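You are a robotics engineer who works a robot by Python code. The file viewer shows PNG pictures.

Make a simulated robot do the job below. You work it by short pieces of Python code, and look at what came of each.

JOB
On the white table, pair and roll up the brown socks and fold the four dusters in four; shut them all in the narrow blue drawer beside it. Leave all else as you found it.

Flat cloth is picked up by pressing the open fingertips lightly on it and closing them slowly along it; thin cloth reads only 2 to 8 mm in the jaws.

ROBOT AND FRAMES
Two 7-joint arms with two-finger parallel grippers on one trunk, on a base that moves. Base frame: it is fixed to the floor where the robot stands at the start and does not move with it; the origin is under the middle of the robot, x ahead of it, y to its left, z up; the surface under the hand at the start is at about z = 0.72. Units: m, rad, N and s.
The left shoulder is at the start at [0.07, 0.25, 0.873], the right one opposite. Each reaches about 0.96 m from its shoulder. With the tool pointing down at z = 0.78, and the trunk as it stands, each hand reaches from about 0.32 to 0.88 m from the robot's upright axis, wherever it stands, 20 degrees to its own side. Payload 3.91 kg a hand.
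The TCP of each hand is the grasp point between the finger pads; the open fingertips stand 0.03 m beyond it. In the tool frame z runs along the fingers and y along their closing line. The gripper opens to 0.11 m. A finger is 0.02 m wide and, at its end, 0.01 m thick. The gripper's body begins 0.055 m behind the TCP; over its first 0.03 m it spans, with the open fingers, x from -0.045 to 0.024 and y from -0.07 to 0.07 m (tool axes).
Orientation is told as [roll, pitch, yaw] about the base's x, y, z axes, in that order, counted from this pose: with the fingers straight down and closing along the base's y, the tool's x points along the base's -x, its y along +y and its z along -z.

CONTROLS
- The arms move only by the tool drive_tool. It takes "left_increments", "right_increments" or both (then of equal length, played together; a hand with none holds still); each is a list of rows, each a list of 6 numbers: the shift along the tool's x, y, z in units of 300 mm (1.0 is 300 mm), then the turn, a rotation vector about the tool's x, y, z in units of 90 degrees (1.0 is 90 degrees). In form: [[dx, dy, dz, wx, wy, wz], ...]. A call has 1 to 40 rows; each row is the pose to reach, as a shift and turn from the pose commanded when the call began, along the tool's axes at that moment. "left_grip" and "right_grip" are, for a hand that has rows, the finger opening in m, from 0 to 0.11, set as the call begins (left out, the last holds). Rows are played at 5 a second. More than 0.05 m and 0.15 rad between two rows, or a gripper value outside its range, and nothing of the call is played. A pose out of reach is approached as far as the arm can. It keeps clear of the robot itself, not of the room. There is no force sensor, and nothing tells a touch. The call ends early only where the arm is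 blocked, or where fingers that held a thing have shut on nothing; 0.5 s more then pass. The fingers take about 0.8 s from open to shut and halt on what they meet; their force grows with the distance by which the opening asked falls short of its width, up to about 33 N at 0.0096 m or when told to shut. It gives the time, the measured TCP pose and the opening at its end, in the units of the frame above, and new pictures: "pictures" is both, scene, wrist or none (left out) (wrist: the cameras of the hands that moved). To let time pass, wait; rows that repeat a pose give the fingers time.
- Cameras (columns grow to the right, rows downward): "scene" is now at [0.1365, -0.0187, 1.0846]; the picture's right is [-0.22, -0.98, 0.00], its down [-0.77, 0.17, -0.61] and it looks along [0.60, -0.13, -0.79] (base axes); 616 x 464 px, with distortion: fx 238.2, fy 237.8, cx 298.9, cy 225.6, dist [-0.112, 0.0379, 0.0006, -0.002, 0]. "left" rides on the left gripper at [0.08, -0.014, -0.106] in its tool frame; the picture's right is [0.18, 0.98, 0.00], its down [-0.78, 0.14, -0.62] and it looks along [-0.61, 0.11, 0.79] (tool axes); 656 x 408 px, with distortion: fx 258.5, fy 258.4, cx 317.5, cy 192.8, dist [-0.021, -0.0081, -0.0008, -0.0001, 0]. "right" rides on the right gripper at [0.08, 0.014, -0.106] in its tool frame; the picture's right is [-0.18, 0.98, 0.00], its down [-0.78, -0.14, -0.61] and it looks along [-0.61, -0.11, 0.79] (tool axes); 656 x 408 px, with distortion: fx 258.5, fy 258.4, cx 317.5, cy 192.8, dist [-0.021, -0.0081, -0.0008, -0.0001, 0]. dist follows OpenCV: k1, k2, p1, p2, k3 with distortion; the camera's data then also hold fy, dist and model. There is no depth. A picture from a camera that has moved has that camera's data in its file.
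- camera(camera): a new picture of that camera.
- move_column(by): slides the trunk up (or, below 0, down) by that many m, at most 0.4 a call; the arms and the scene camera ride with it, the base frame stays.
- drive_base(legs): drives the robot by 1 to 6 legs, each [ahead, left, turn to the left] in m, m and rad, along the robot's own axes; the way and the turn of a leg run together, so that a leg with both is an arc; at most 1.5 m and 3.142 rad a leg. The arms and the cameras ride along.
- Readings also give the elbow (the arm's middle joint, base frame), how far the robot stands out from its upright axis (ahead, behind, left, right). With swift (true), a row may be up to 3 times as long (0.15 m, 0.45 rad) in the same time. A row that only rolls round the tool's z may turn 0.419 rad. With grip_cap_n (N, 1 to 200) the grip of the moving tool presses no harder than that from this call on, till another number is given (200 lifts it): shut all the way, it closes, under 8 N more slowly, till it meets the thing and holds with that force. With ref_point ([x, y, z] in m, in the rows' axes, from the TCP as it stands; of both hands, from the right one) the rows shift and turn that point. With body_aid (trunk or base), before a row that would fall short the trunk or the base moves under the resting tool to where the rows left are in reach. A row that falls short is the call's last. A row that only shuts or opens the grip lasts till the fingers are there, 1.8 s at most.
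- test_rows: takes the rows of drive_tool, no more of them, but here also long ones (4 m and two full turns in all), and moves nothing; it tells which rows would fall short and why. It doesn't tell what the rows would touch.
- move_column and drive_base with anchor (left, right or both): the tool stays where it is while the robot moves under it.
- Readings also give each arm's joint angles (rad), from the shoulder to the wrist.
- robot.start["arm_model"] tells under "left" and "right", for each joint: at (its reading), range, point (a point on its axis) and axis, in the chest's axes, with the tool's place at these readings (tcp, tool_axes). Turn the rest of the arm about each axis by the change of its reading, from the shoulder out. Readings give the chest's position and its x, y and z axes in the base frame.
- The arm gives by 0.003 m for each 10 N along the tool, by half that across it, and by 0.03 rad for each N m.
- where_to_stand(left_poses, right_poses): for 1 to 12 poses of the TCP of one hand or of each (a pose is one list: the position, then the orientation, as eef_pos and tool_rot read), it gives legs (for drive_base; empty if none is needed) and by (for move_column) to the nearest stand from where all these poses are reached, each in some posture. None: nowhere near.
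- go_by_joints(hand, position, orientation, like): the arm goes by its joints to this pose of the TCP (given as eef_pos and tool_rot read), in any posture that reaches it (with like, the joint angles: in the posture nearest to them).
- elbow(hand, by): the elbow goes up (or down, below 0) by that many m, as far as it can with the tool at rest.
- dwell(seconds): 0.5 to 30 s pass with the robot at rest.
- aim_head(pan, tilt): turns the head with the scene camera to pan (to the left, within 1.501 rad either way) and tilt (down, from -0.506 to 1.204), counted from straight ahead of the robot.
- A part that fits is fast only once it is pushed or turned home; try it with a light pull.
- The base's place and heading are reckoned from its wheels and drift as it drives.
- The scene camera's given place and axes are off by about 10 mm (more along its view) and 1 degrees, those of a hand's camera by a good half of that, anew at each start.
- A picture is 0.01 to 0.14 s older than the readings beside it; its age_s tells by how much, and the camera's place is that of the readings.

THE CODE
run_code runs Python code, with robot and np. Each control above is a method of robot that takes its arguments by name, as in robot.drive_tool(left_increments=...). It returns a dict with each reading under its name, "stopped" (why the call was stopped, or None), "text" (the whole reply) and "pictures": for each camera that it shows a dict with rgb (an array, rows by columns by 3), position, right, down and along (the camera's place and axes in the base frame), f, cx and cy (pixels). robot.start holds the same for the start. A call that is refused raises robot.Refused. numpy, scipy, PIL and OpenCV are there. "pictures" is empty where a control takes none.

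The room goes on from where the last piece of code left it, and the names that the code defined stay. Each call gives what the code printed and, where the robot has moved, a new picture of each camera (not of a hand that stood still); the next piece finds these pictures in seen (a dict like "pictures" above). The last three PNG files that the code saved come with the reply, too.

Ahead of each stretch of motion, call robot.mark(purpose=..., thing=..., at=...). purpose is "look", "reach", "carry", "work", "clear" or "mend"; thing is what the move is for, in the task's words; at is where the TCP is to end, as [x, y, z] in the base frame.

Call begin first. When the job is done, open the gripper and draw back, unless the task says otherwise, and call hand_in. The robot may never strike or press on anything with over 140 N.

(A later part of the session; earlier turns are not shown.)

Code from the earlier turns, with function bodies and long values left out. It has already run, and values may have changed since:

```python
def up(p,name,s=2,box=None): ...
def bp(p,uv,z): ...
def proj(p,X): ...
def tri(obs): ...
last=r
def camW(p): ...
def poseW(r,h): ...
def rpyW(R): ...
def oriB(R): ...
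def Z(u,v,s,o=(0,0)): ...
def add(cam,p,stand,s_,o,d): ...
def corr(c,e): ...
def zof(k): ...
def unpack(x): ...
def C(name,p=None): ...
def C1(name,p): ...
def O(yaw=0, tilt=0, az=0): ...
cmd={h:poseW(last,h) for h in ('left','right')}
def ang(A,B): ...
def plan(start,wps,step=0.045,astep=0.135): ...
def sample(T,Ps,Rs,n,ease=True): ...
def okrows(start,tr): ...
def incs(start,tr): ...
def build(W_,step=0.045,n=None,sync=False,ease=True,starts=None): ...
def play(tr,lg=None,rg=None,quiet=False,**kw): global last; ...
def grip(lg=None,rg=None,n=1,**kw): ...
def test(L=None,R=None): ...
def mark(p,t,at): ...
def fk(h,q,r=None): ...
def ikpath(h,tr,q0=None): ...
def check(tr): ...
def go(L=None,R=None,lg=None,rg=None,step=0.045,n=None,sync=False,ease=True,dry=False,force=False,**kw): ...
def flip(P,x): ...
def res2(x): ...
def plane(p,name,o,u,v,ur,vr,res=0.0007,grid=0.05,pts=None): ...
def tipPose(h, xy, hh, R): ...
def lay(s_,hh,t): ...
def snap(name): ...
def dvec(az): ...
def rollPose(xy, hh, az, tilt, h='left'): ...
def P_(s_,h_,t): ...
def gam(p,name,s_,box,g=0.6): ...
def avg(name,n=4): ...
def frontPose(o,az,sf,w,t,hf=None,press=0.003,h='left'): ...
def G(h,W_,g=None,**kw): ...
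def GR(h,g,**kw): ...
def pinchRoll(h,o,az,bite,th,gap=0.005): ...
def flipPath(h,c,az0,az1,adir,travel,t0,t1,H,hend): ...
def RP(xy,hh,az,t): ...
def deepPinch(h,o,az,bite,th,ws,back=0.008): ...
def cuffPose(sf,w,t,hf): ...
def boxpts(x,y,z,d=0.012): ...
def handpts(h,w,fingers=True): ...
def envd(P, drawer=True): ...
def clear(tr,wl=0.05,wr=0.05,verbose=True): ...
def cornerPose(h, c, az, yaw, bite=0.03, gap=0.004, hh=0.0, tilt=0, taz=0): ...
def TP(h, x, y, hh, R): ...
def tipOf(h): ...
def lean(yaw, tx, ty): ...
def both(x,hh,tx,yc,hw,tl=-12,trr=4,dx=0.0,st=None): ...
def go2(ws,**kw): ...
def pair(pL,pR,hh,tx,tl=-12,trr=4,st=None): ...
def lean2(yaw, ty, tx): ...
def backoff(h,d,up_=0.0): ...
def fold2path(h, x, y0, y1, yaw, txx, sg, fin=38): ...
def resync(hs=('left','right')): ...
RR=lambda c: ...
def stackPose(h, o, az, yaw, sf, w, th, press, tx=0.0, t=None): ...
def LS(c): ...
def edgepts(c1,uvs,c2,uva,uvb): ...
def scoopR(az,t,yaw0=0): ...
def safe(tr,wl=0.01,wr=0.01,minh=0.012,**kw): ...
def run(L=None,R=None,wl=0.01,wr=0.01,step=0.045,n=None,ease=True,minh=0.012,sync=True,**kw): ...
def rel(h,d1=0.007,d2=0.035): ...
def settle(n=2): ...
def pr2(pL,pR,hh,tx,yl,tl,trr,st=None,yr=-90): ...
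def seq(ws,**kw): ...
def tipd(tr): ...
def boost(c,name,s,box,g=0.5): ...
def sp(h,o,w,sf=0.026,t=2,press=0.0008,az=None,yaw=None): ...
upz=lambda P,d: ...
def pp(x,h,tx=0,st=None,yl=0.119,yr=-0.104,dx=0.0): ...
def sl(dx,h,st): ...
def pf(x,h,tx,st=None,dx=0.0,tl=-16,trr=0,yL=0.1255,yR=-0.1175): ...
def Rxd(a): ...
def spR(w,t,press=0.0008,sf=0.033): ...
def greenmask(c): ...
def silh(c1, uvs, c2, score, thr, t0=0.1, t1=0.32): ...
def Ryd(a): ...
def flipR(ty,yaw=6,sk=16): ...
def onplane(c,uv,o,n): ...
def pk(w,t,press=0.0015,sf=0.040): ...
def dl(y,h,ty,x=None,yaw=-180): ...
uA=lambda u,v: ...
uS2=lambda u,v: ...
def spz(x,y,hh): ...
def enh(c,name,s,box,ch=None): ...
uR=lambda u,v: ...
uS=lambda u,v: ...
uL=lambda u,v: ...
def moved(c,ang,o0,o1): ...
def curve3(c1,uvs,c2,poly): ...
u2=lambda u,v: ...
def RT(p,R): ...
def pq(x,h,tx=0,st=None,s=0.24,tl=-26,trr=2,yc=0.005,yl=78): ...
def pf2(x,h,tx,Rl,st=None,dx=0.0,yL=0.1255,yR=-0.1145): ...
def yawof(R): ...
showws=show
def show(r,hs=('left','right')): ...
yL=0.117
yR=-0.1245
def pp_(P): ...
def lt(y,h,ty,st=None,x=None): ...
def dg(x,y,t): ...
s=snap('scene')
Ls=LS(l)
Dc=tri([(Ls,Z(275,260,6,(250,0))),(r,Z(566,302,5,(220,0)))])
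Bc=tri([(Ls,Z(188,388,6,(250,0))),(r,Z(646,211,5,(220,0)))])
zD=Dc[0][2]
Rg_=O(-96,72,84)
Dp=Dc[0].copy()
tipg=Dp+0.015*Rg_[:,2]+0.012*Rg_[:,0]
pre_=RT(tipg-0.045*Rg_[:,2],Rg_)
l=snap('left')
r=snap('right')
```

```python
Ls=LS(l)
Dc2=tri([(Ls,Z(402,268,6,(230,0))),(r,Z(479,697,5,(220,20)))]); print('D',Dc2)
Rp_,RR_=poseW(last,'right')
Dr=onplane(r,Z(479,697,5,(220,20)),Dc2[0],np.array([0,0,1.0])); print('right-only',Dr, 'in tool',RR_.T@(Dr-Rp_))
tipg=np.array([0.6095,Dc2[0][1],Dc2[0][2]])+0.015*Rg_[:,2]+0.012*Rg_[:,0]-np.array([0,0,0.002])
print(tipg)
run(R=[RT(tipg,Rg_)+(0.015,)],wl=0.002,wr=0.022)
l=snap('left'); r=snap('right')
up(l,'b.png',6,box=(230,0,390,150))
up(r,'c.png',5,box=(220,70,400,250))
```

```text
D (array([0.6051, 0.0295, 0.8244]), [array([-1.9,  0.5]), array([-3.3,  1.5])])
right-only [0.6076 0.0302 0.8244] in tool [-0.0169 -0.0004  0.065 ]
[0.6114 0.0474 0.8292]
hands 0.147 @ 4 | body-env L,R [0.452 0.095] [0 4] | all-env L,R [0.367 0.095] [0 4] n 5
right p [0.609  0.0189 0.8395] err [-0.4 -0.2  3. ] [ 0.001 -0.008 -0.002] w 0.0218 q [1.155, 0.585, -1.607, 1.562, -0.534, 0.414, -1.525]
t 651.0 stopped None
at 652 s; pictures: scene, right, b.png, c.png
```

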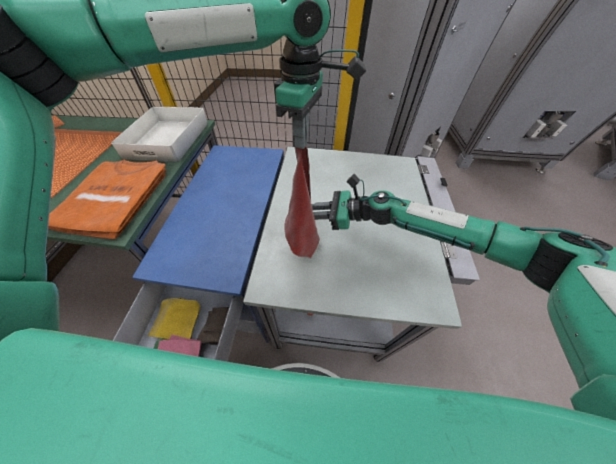

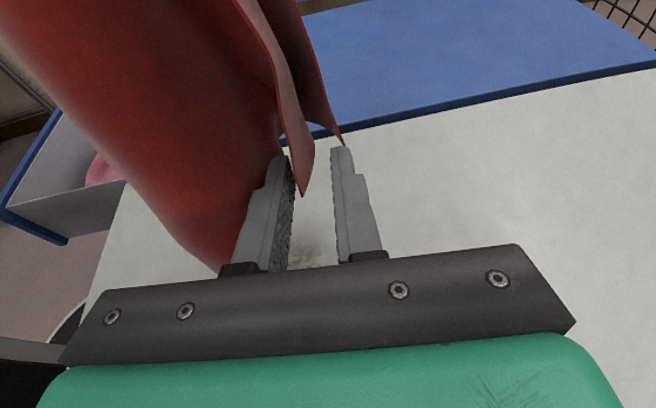

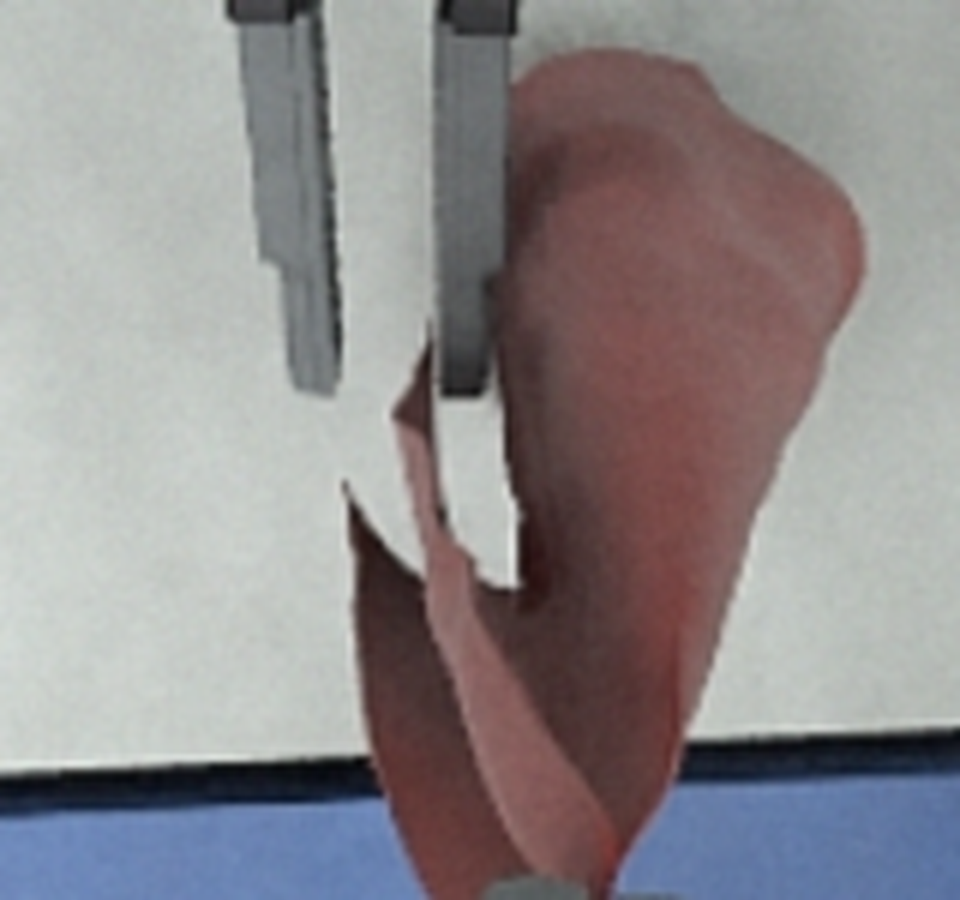

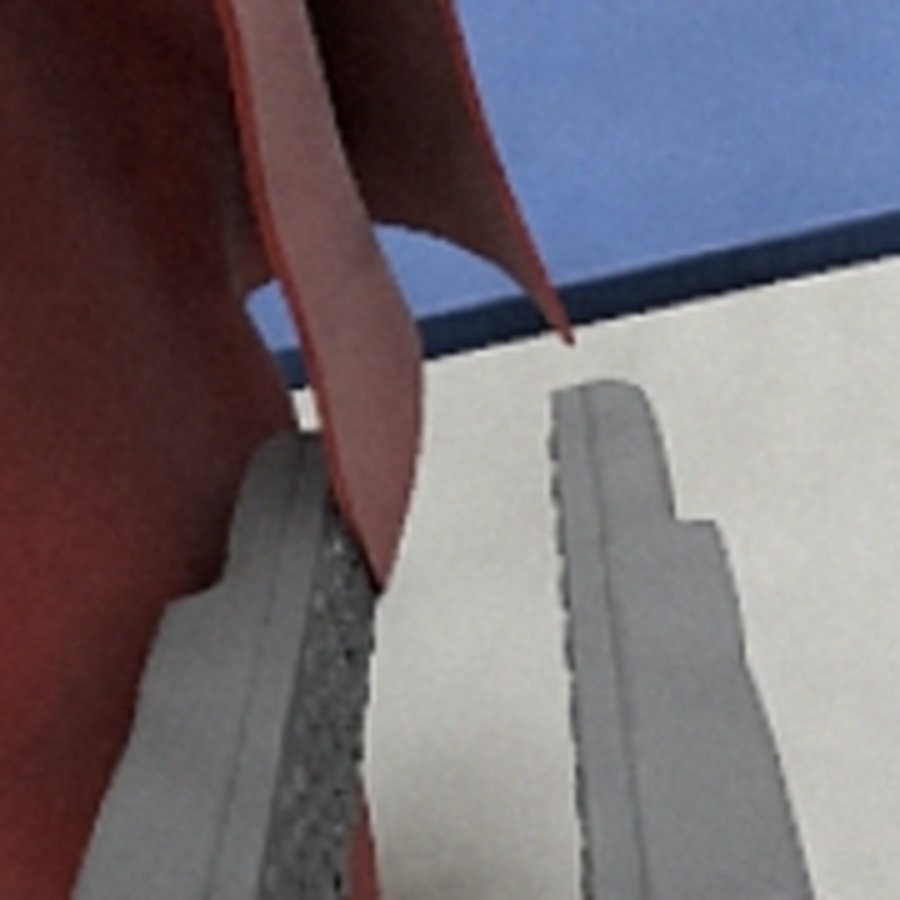

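```python
Ls=LS(l)
Dc3=tri([(Ls,Z(431,322,6,(230,0))),(r,Z(379,590,5,(220,70)))]); print('D',Dc3)
Rp_,RR_=poseW(last,'right')
print('in tool',RR_.T@(Dc3[0]-Rp_))
# fingertip check in left cam
for sx_ in (-0.01,0.01):
  for sy in (-0.016,0.016):
    X_=Rp_+RR_@np.array([sx_,sy,0.03]); print(sx_,sy,np.round((np.array(proj(Ls,X_))-np.array([230,0]))*6), np.round((np.array(proj(r,X_))-np.array([220,70]))*5))
for yy_ in (-0.011,-0.008,-0.005):
    X_=onplane(r,Z(379,590,5,(220,70)),Rp_+RR_[:,1]*yy_,RR_[:,1]); print(yy_,RR_.T@(X_-Rp_))
```

```text
D (array([0.5991, 0.0416, 0.8194]), [array([-0.9,  0.5]), array([-1.9,  1.4])])
in tool [-0.0124 -0.0124  0.0267]
-0.01 -0.016 [438. 343.] [336. 566.]
-0.01 0.016 [297. 337.] [603. 526.]
0.01 -0.016 [434. 391.] [290. 420.]
0.01 0.016 [288. 385.] [580. 373.]
-0.011 [-0.0114 -0.011   0.0263]
-0.008 [-0.0024 -0.008   0.0138]
-0.005 [ 0.0065 -0.005   0.0013]
at 652 s; pictures: none, as the robot has not moved
```

```python
tipg2=tipg+0.011*Rg_[:,2]-0.002*Rg_[:,0]-0.002*Rg_[:,1]
go(R=[RT(tipg2,Rg_)],rg=0.014,n=3)
l=snap('left'); r=snap('right')
up(l,'b.png',6,box=(230,0,390,150))
up(r,'c.png',5,box=(220,70,400,250))
```

```text
right p [0.6081 0.0287 0.834 ] err [-0.4 -0.4  2.8] [ 0.001 -0.006 -0.003] w 0.0129 q [1.147, 0.564, -1.609, 1.55, -0.539, 0.401, -1.524]
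t 653.9 stopped None
at 655 s; pictures: scene, right, b.png, c.png
```

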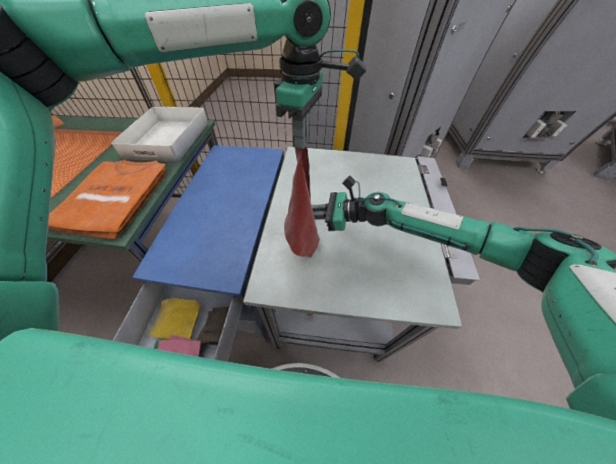

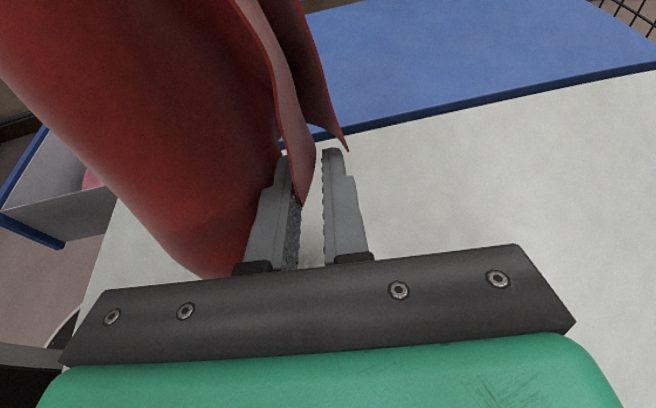

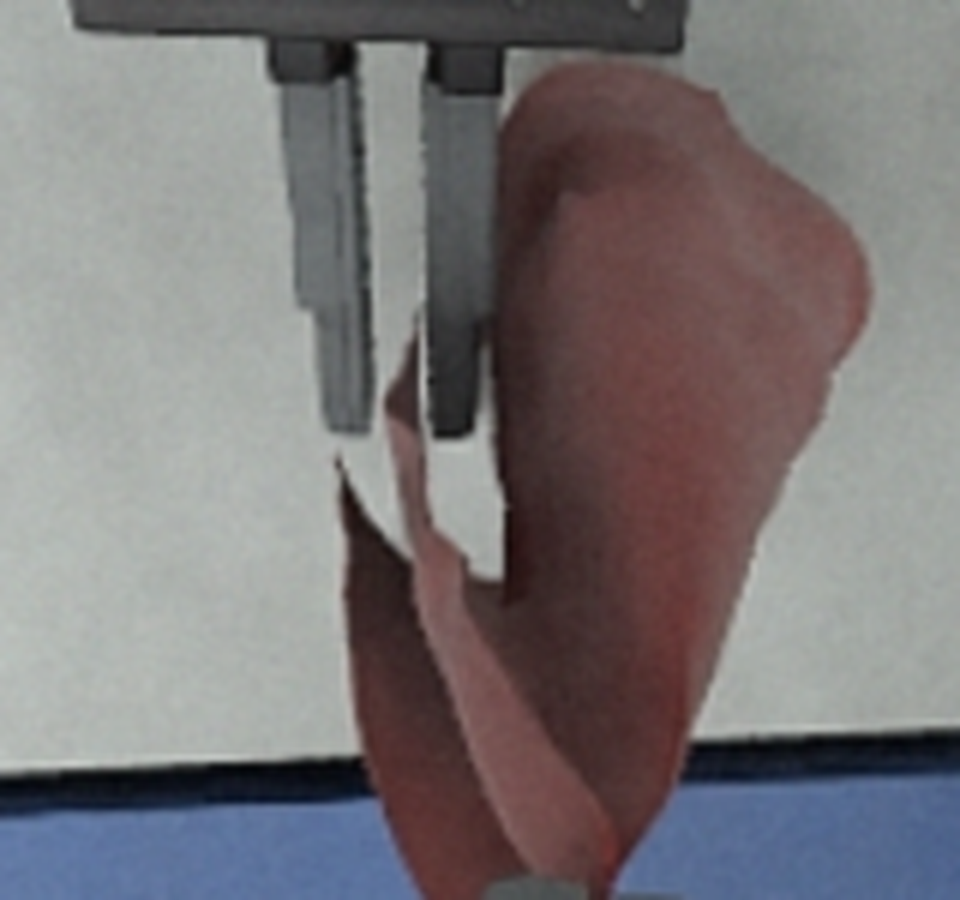

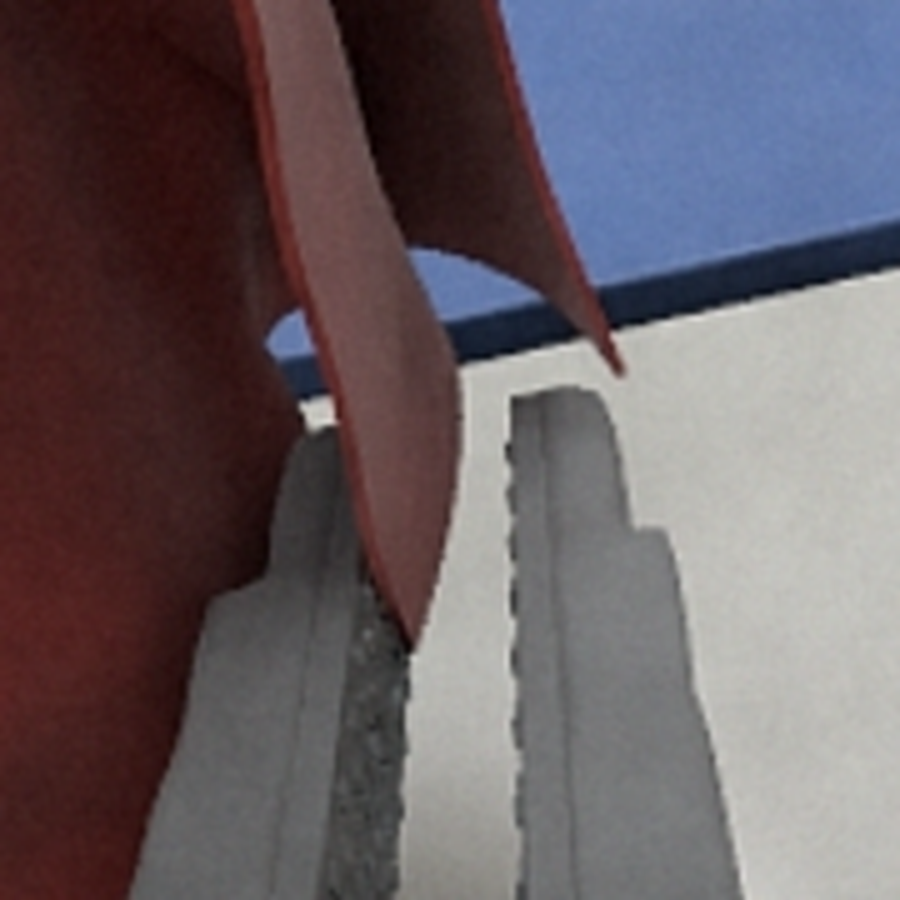

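```python
mark('work','red duster: pinch the second corner',tuple(cmd['right'][0]))
grip(rg=0.0,grip_cap_n=20)
r=snap('right'); up(r,'c.png',5,box=(220,70,400,250))
l=snap('left'); up(l,'b.png',6,box=(230,0,390,170))
wsR=[(TP('left',0.565,0.072,0.355,lean(76,0,-5))+(0.035,), RT(np.array([0.585,-0.005,0.87]),O(-95,60,85))+(0.035,)),
     (TP('left',0.54,0.09,0.342,lean(77,0,-12))+(0.035,), RT(np.array([0.55,-0.058,0.915]),O(-93,42,87))+(0.035,)),
     (TP('left',0.495,0.108,0.32,lean(78,0,-20))+(0.035,), RT(np.array([0.495,-0.095,0.968]),O(-91,20,89))+(0.035,)),
     pq(0.43,0.295,0,0.035,yl=78)]
for w in wsR:
    a_=w[0][0]+0.03*w[0][1][:,2]+np.array([-0.0016,0.006,-0.009]); b_=w[1][0]+0.03*w[1][1][:,2]; print(np.round(np.linalg.norm(a_-b_),3))
print('now',np.linalg.norm(tipOf('left')-tipOf('right')))
wsE=[pq(0.318,0.278,-20,0.028),pq(0.312,0.20,-21,0.025),pq(0.39,0.165,-18,0.03,tl=-24),pq(0.51,0.128,-12,0.04,tl=-22),pq(0.62,0.10,-5,0.035,tl=-20)]
wsF=[pf2(0.56,0.112,3,lean(74,3,-20),0.035,dx=0,yL=0.121,yR=-0.119),
     pf2(0.51,0.096,13,lean(68,13,-22),0.03,dx=0,yL=yL,yR=yR),
     pf2(0.468,0.06,24,O(59,29,310),0.025,dx=0.002,yL=yL,yR=yR),
     pf2(0.444,0.016,31,O(50,33,318),0.02,dx=0.003,yL=yL,yR=yR)]
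tr=go2(wsR+wsE,dry=True); clear(tr,0.002,0.002)
tr=go2(wsR+wsE+wsF,dry=True); clear(tr,0.002,0.002);
```

```text
right p [0.6079 0.029  0.8338] err [-0.5 -0.   2.6] [ 0.003 -0.002 -0.003] w 0.0019 q [1.147, 0.562, -1.607, 1.55, -0.538, 0.403, -1.524]
t 656.6 stopped None
0.217
0.206
0.214
0.24
now 0.2560013585735567
27 every row is in reach
hands 0.083 @ 26 | body-env L,R [0.17  0.099] [26  0] | all-env L,R [0.104 0.097] [26 26] n 27
36 every row is in reach
hands 0.077 @ 27 | body-env L,R [0.056 0.054] [35 35] | all-env L,R [0.017 0.008] [35 35] n 36
at 657 s; pictures: scene, right, c.png, b.png
```

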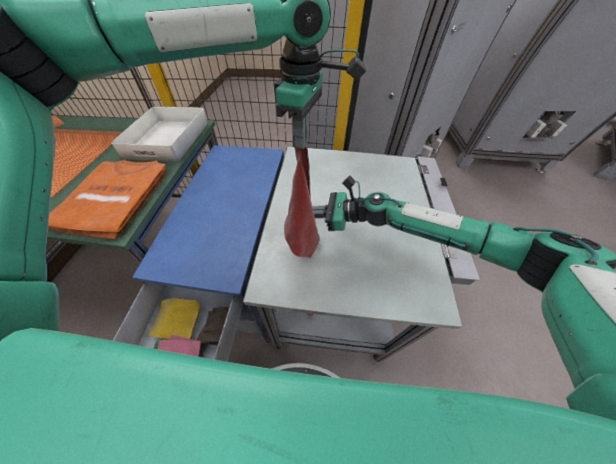

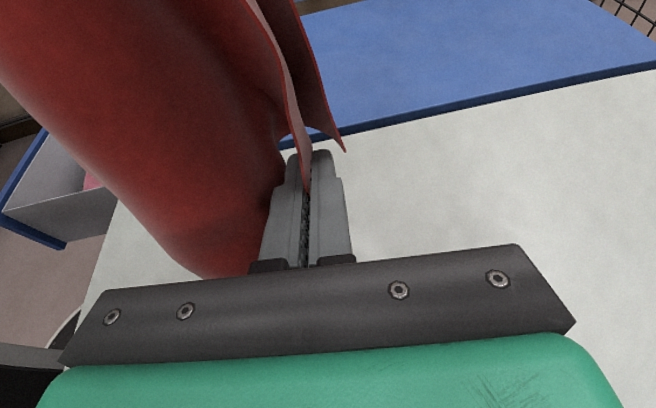

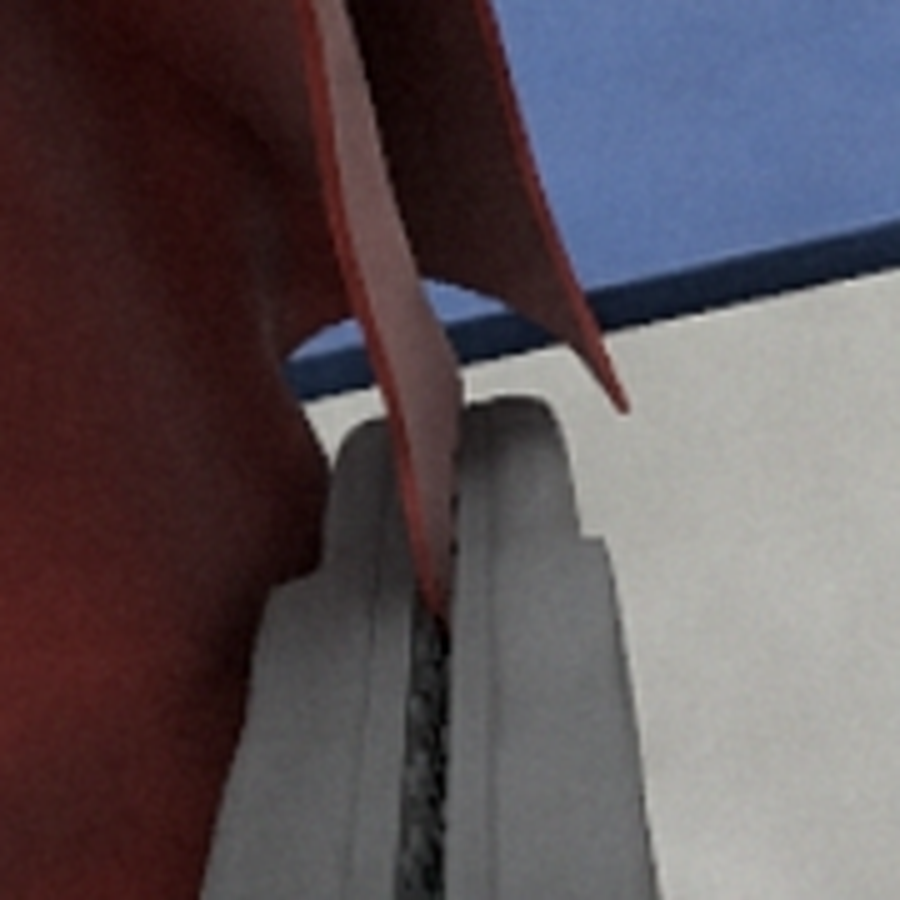

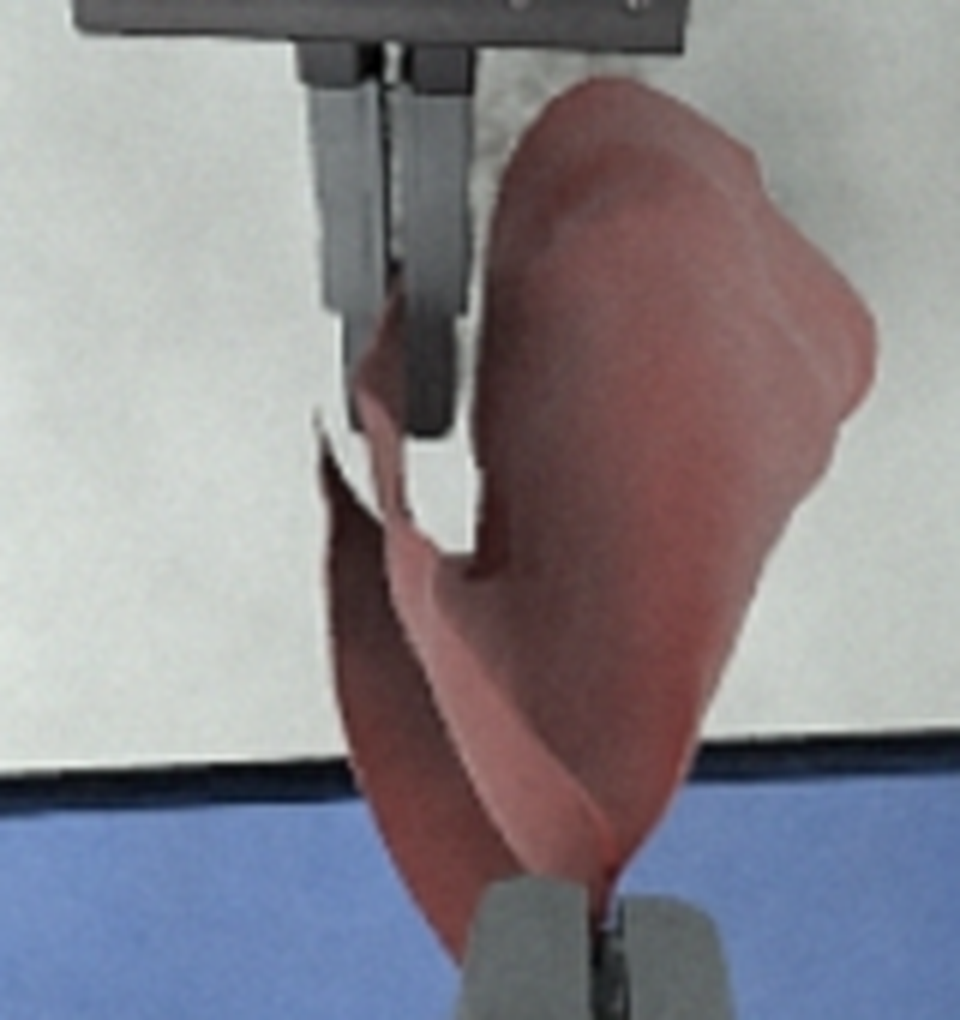

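```python
Ls=LS(l); Rp_,RR_=poseW(last,'right')
Dc4=tri([(Ls,Z(400,268,6,(230,0))),(r,Z(440,640,5,(220,70)))]); print('D',Dc4,'in tool',RR_.T@(Dc4[0]-Rp_))
Lp_,LR_=poseW(last,'left'); tl_=Lp_+0.03*LR_[:,2]+np.array([-0.0016,0.006,-0.009]); print(tl_, np.linalg.norm(tl_-Dc4[0]))
print(np.linalg.norm(tl_-(Rp_+0.03*RR_[:,2])))
```

```text
D (array([0.6047, 0.029 , 0.8334]), [array([-1.9,  1. ]), array([-4.7,  3.1])]) in tool [-0.0005 -0.0032 -0.0003]
[0.5683 0.0598 1.0751] 0.24633324985984373
0.2541109738004808
at 657 s; pictures: none, as the robot has not moved
```

```python
def lowR(w,d=0.012):
    L_,R_=w
    return (L_,(R_[0]+d*R_[1][:,2],)+tuple(R_[1:]))
wsR[-1]=lowR(pq(0.43,0.295,0,0.035,s=0.242,yl=78))
wsE=[lowR(w) for w in [pq(0.318,0.278,-20,0.028,s=0.242),pq(0.312,0.20,-21,0.025,s=0.242),pq(0.39,0.165,-18,0.03,tl=-24,s=0.242),pq(0.51,0.128,-12,0.04,tl=-22,s=0.242),pq(0.62,0.10,-5,0.035,tl=-20,s=0.242)]]
mark('work','red duster: spread it by two corners',(0.43,0.13,1.045))
seq(wsR)
s=avg('scene',3); up(s,'a.png',4,box=(220,140,440,330))
l=avg('left',2); up(l,'b.png',2)
```

```text
hands 0.102 @ 10 | body-env L,R [0.353 0.099] [10  0] | all-env L,R [0.297 0.099] [10  0] n 11
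left p [0.4304 0.1318 1.0464] err [-1.2 -1.3  0.9] [0.006 0.003 0.003] w 0.0019 q [1.833, 0.96, -1.63, 2.262, 1.913, -1.166, 2.639]
right p [ 0.4286 -0.1167  1.0293] err [-1.4 -0.   1.8] [ 0.002 -0.006 -0.   ] w 0.0019 q [2.372, 0.529, -2.22, 2.21, -1.073, 1.037, -0.246]
t 660.8 stopped None
at 664 s; pictures: scene, right, left, a.png, b.png
```

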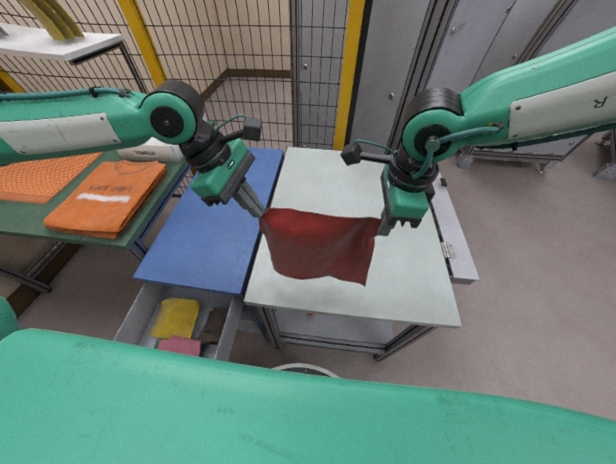

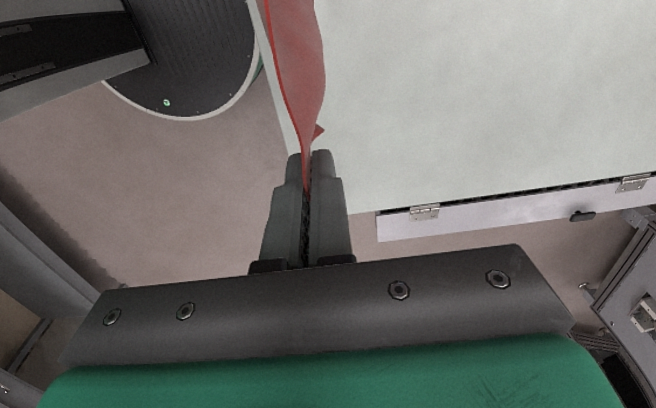

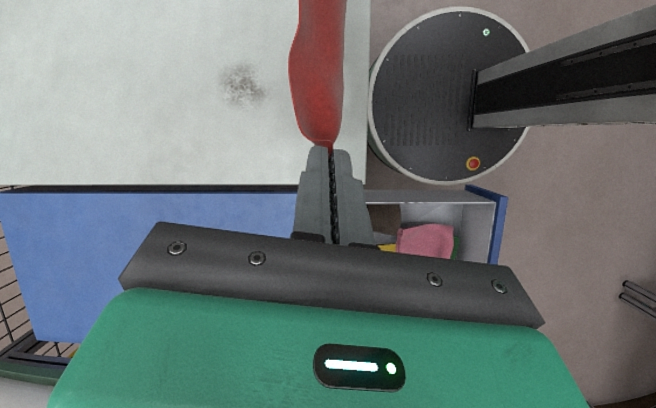

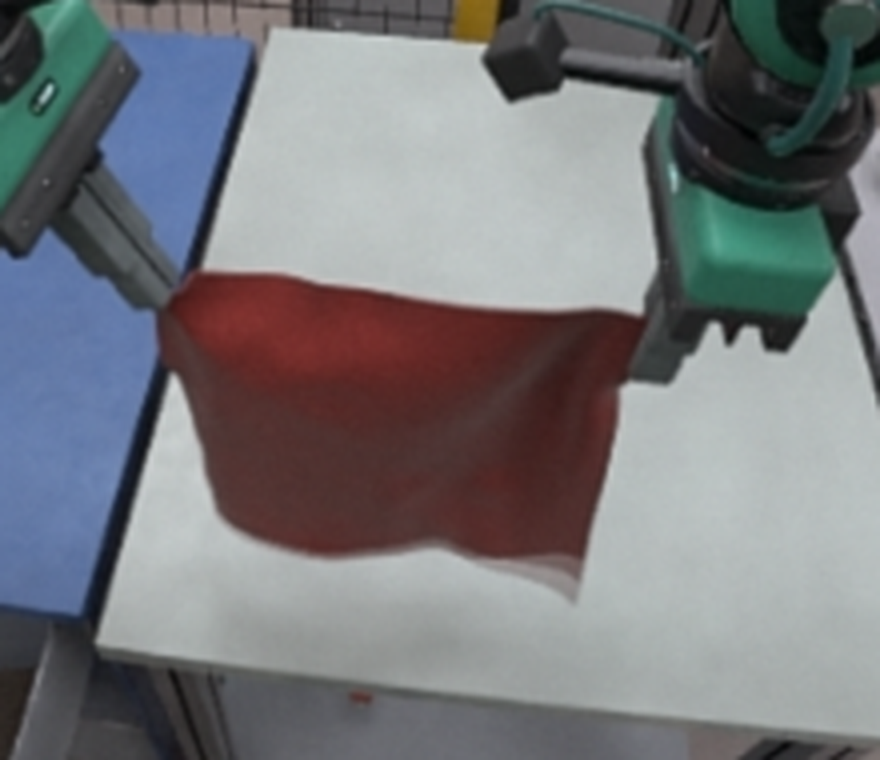

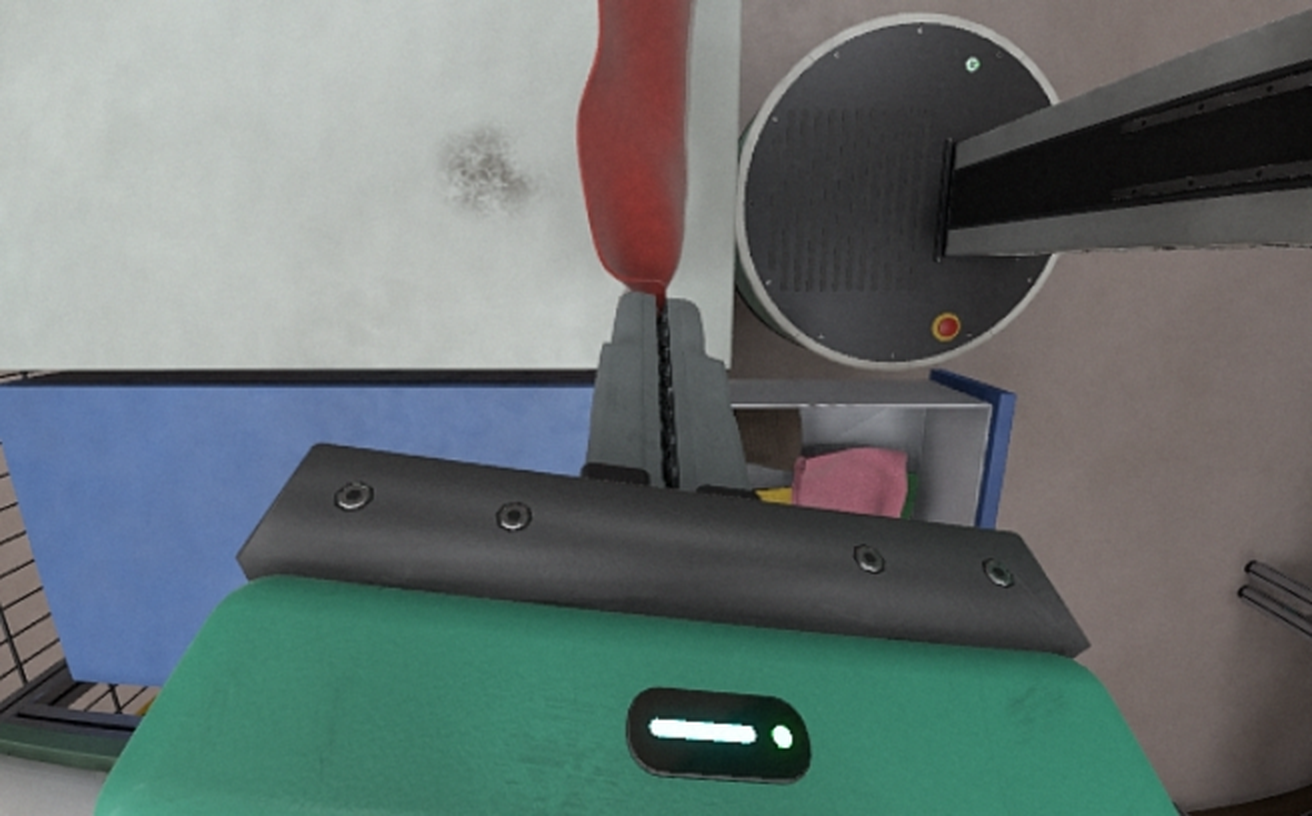

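```python
s=avg('scene',3); up(s,'a.png',6,box=(245,190,405,300))
r=avg('right',2); up(r,'c.png',4,box=(220,0,400,220))
l=avg('left',2); up(l,'b.png',4,box=(240,0,420,200))
```

```text
at 664 s; pictures: a.png, c.png, b.png
```

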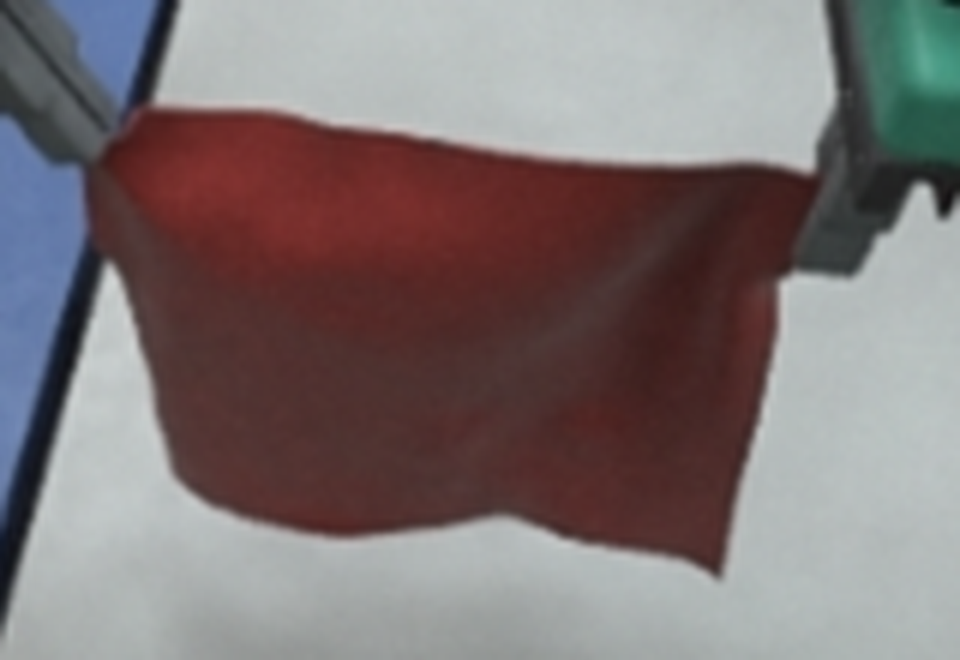

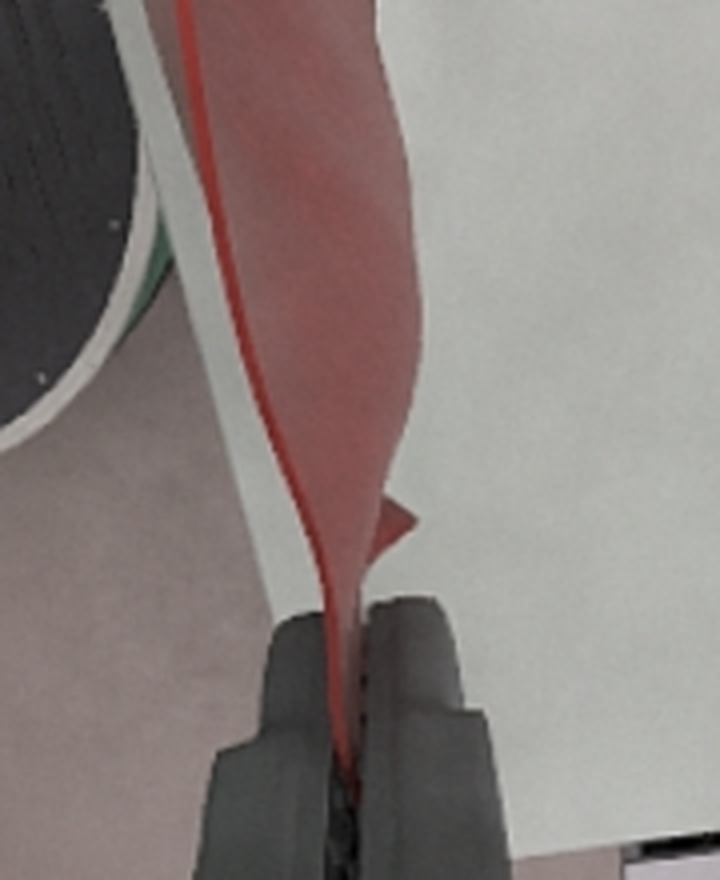

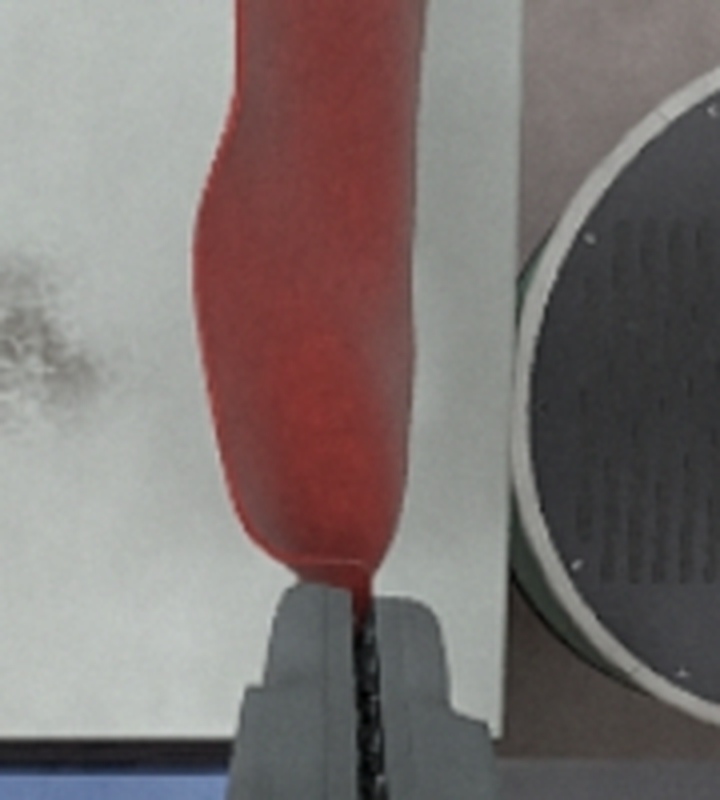

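```python
def lowZ(w,d=0.012):
    L_,R_=w
    return (L_,(R_[0]-np.array([0,0,d]),)+tuple(R_[1:]))
w=lowZ(pq(0.41,0.295,0,0.02,s=0.241,tl=-34,trr=24))
showws([w])
seq([w])
robot.dwell(seconds=0.5)
s=snap('scene'); up(s,'a.png',6,box=(245,190,405,300))
r=snap('right'); up(r,'c.png',4,box=(220,0,400,220))
l=snap('left'); up(l,'b.png',4,box=(240,0,420,200))
```

```text
[([0.4116, 0.1195, 1.0185], [-0.0, -0.56, -0.83], 80, 0.02), ([0.41, -0.1155, 0.9975], [0.0, 0.41, -0.91], -90, 0.02)]
hands 0.123 @ 0 | body-env L,R [0.341 0.341] [3 3] | all-env L,R [0.295 0.277] [3 3] n 4
left p [0.4093 0.1343 1.0441] err [-2.3 -2.   0.7] [0.003 0.    0.002] w 0.0019 q [1.778, 1.063, -1.599, 2.335, 1.936, -1.049, 2.59]
right p [ 0.4084 -0.1272  1.0274] err [-1.6  0.5  2.5] [ 0.    -0.005 -0.002] w 0.0019 q [2.314, 0.824, -2.211, 2.332, -1.093, 0.817, -0.361]
t 665.4 stopped None
at 667 s; pictures: scene, right, left, a.png, c.png, b.png
```

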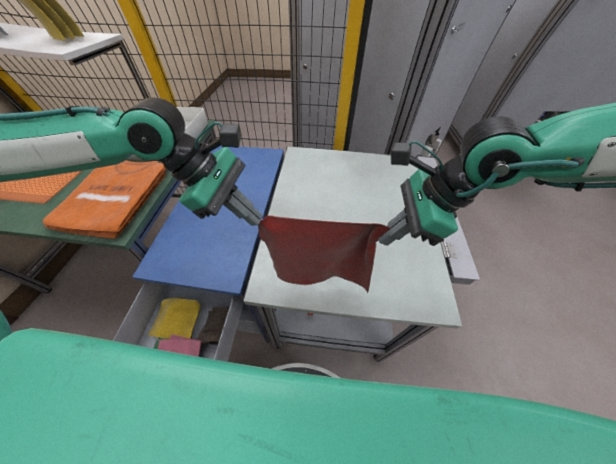

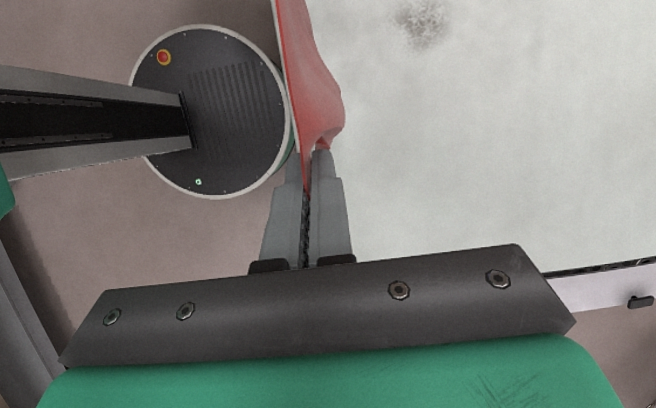

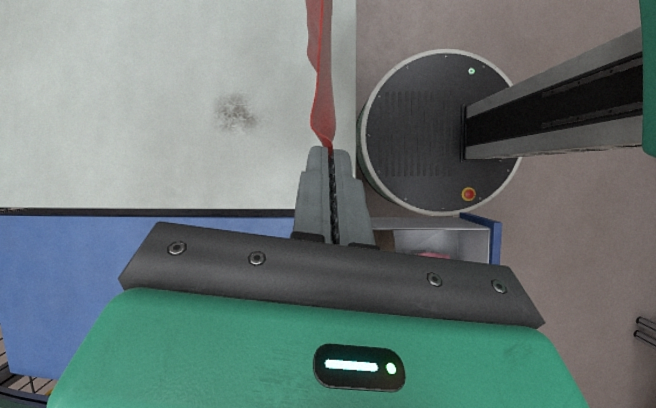

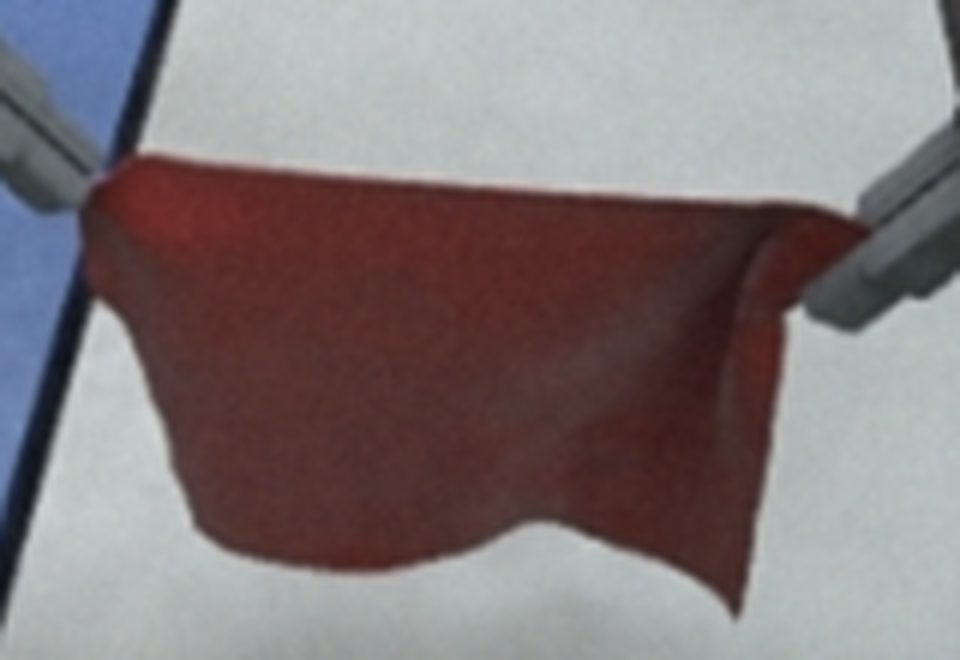

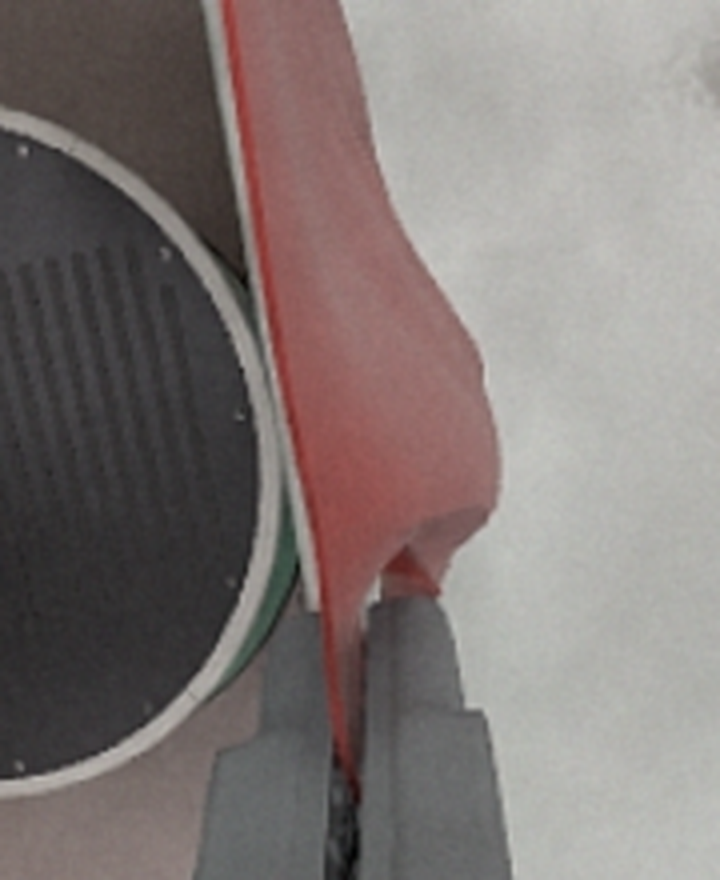

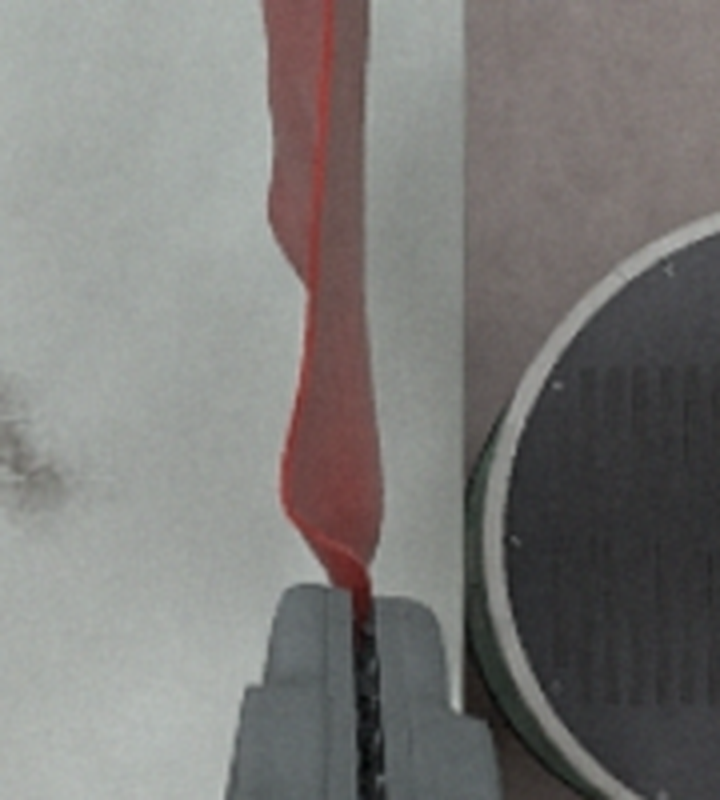

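```python
def rq(x,h,tx,st,tl=-34,trr=-8,s=0.252,yl=78): return lowZ(pq(x,h,tx,st,s=s,tl=tl,trr=trr,yl=yl),0.016)
wsE=[rq(0.325,0.28,-20,0.028),rq(0.312,0.205,-21,0.025),rq(0.39,0.17,-18,0.03,tl=-33),rq(0.51,0.132,-12,0.04,tl=-32),rq(0.62,0.104,-5,0.035,tl=-31)]
tr=go2(wsE,dry=True); cc=clear(tr,0.002,0.002); print(np.round(cc[:,0],3))
print(tipd(tr))
def rf(x,h,tx,Rl,st,dxR=0.0,yL=0.121,yR=-0.129,dh=0.012,trr=-6):
    return (TP('left',x,yL,h,Rl)+(st,),TP('right',x+dxR,yR,h-dh,lean(-90,tx,trr))+(st,))
wsF=[rf(0.56,0.115,3,lean(74,3,-30),0.035,0.002,dh=0.016),
     rf(0.51,0.098,13,lean(68,13,-28),0.03,0.006,dh=0.014),
     rf(0.47,0.06,24,O(59,33,308),0.025,0.011,dh=0.009),
     rf(0.449,0.016,31,O(50,36,315),0.02,0.018,dh=0.002)]
tr=go2(wsE+wsF,dry=True); cc=clear(tr,0.002,0.002); print(np.round(cc[:,0],3)); print(tipd(tr))
```

```text
18 every row is in reach
hands 0.105 @ 17 | body-env L,R [0.159 0.161] [17 17] | all-env L,R [0.106 0.084] [17 17] n 18
[0.174 0.161 0.147 0.131 0.117 0.113 0.113 0.113 0.112 0.111 0.11  0.109 0.108 0.107 0.107 0.106 0.105 0.105]
[0.242, 0.244, 0.246, 0.248, 0.251, 0.253, 0.253, 0.253, 0.253, 0.253, 0.253, 0.253, 0.253, 0.253, 0.253, 0.253, 0.253, 0.253]
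27 every row is in reach
hands 0.088 @ 24 | body-env L,R [0.049 0.047] [26 26] | all-env L,R [0.016 0.005] [26 26] n 27
[0.174 0.162 0.148 0.132 0.118 0.113 0.113 0.113 0.112 0.111 0.11  0.109 0.109 0.108 0.107 0.106 0.105 0.104 0.103 0.101 0.098 0.094 0.091 0.088
 0.088 0.088 0.088]
[0.242, 0.244, 0.246, 0.248, 0.251, 0.253, 0.253, 0.253, 0.253, 0.253, 0.253, 0.253, 0.253, 0.253, 0.253, 0.253, 0.253, 0.252, 0.251, 0.25, 0.25, 0.25, 0.25, 0.25, 0.25, 0.251, 0.251]
at 667 s; pictures: scene
```

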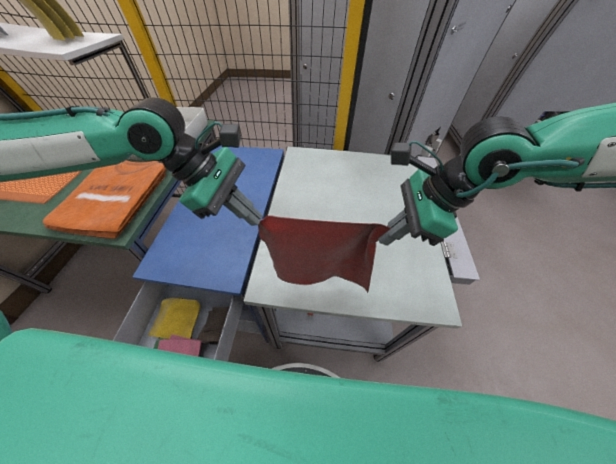

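```python
def rq(x,h,tx,st,tl=-34,trr=-14,s=0.254,yl=78): return lowZ(pq(x,h,tx,st,s=s,tl=tl,trr=trr,yl=yl),0.018)
wsE=[rq(0.32,0.285,-20,0.028),rq(0.312,0.205,-21,0.025),rq(0.39,0.17,-18,0.03,tl=-33),rq(0.51,0.134,-12,0.04,tl=-32),rq(0.62,0.106,-5,0.035,tl=-31)]
tr=go2(wsE,dry=True); cc=clear(tr,0.002,0.002)
mark('work','red duster: lay its lower half on the table',(0.62,0.0,0.845))
seq(wsE[:1])
robot.dwell(seconds=0.5)
s=snap('scene'); up(s,'a.png',5,box=(225,200,415,340))
r=snap('right'); up(r,'c.png',3,box=(200,0,420,220))
l=snap('left'); up(l,'b.png',3,box=(200,0,420,220))
```

```text
19 every row is in reach
hands 0.1 @ 18 | body-env L,R [0.161 0.157] [18 18] | all-env L,R [0.108 0.083] [18 18] n 19
hands 0.107 @ 6 | body-env L,R [0.317 0.314] [6 6] | all-env L,R [0.284 0.259] [6 6] n 7
left p [0.3286 0.1425 1.0326] err [-1.5 -0.3  0.7] [-0.001 -0.     0.002] w 0.0019 q [1.737, 1.121, -1.613, 2.423, 2.189, -1.101, 2.655]
right p [ 0.3285 -0.1138  1.0106] err [-1.5  0.9  1.7] [ 0.005 -0.002 -0.004] w 0.0019 q [2.307, 0.361, -2.171, 2.255, -0.791, 1.246, -0.225]
t 668.8 stopped None
at 671 s; pictures: scene, right, left, a.png, c.png, b.png
```

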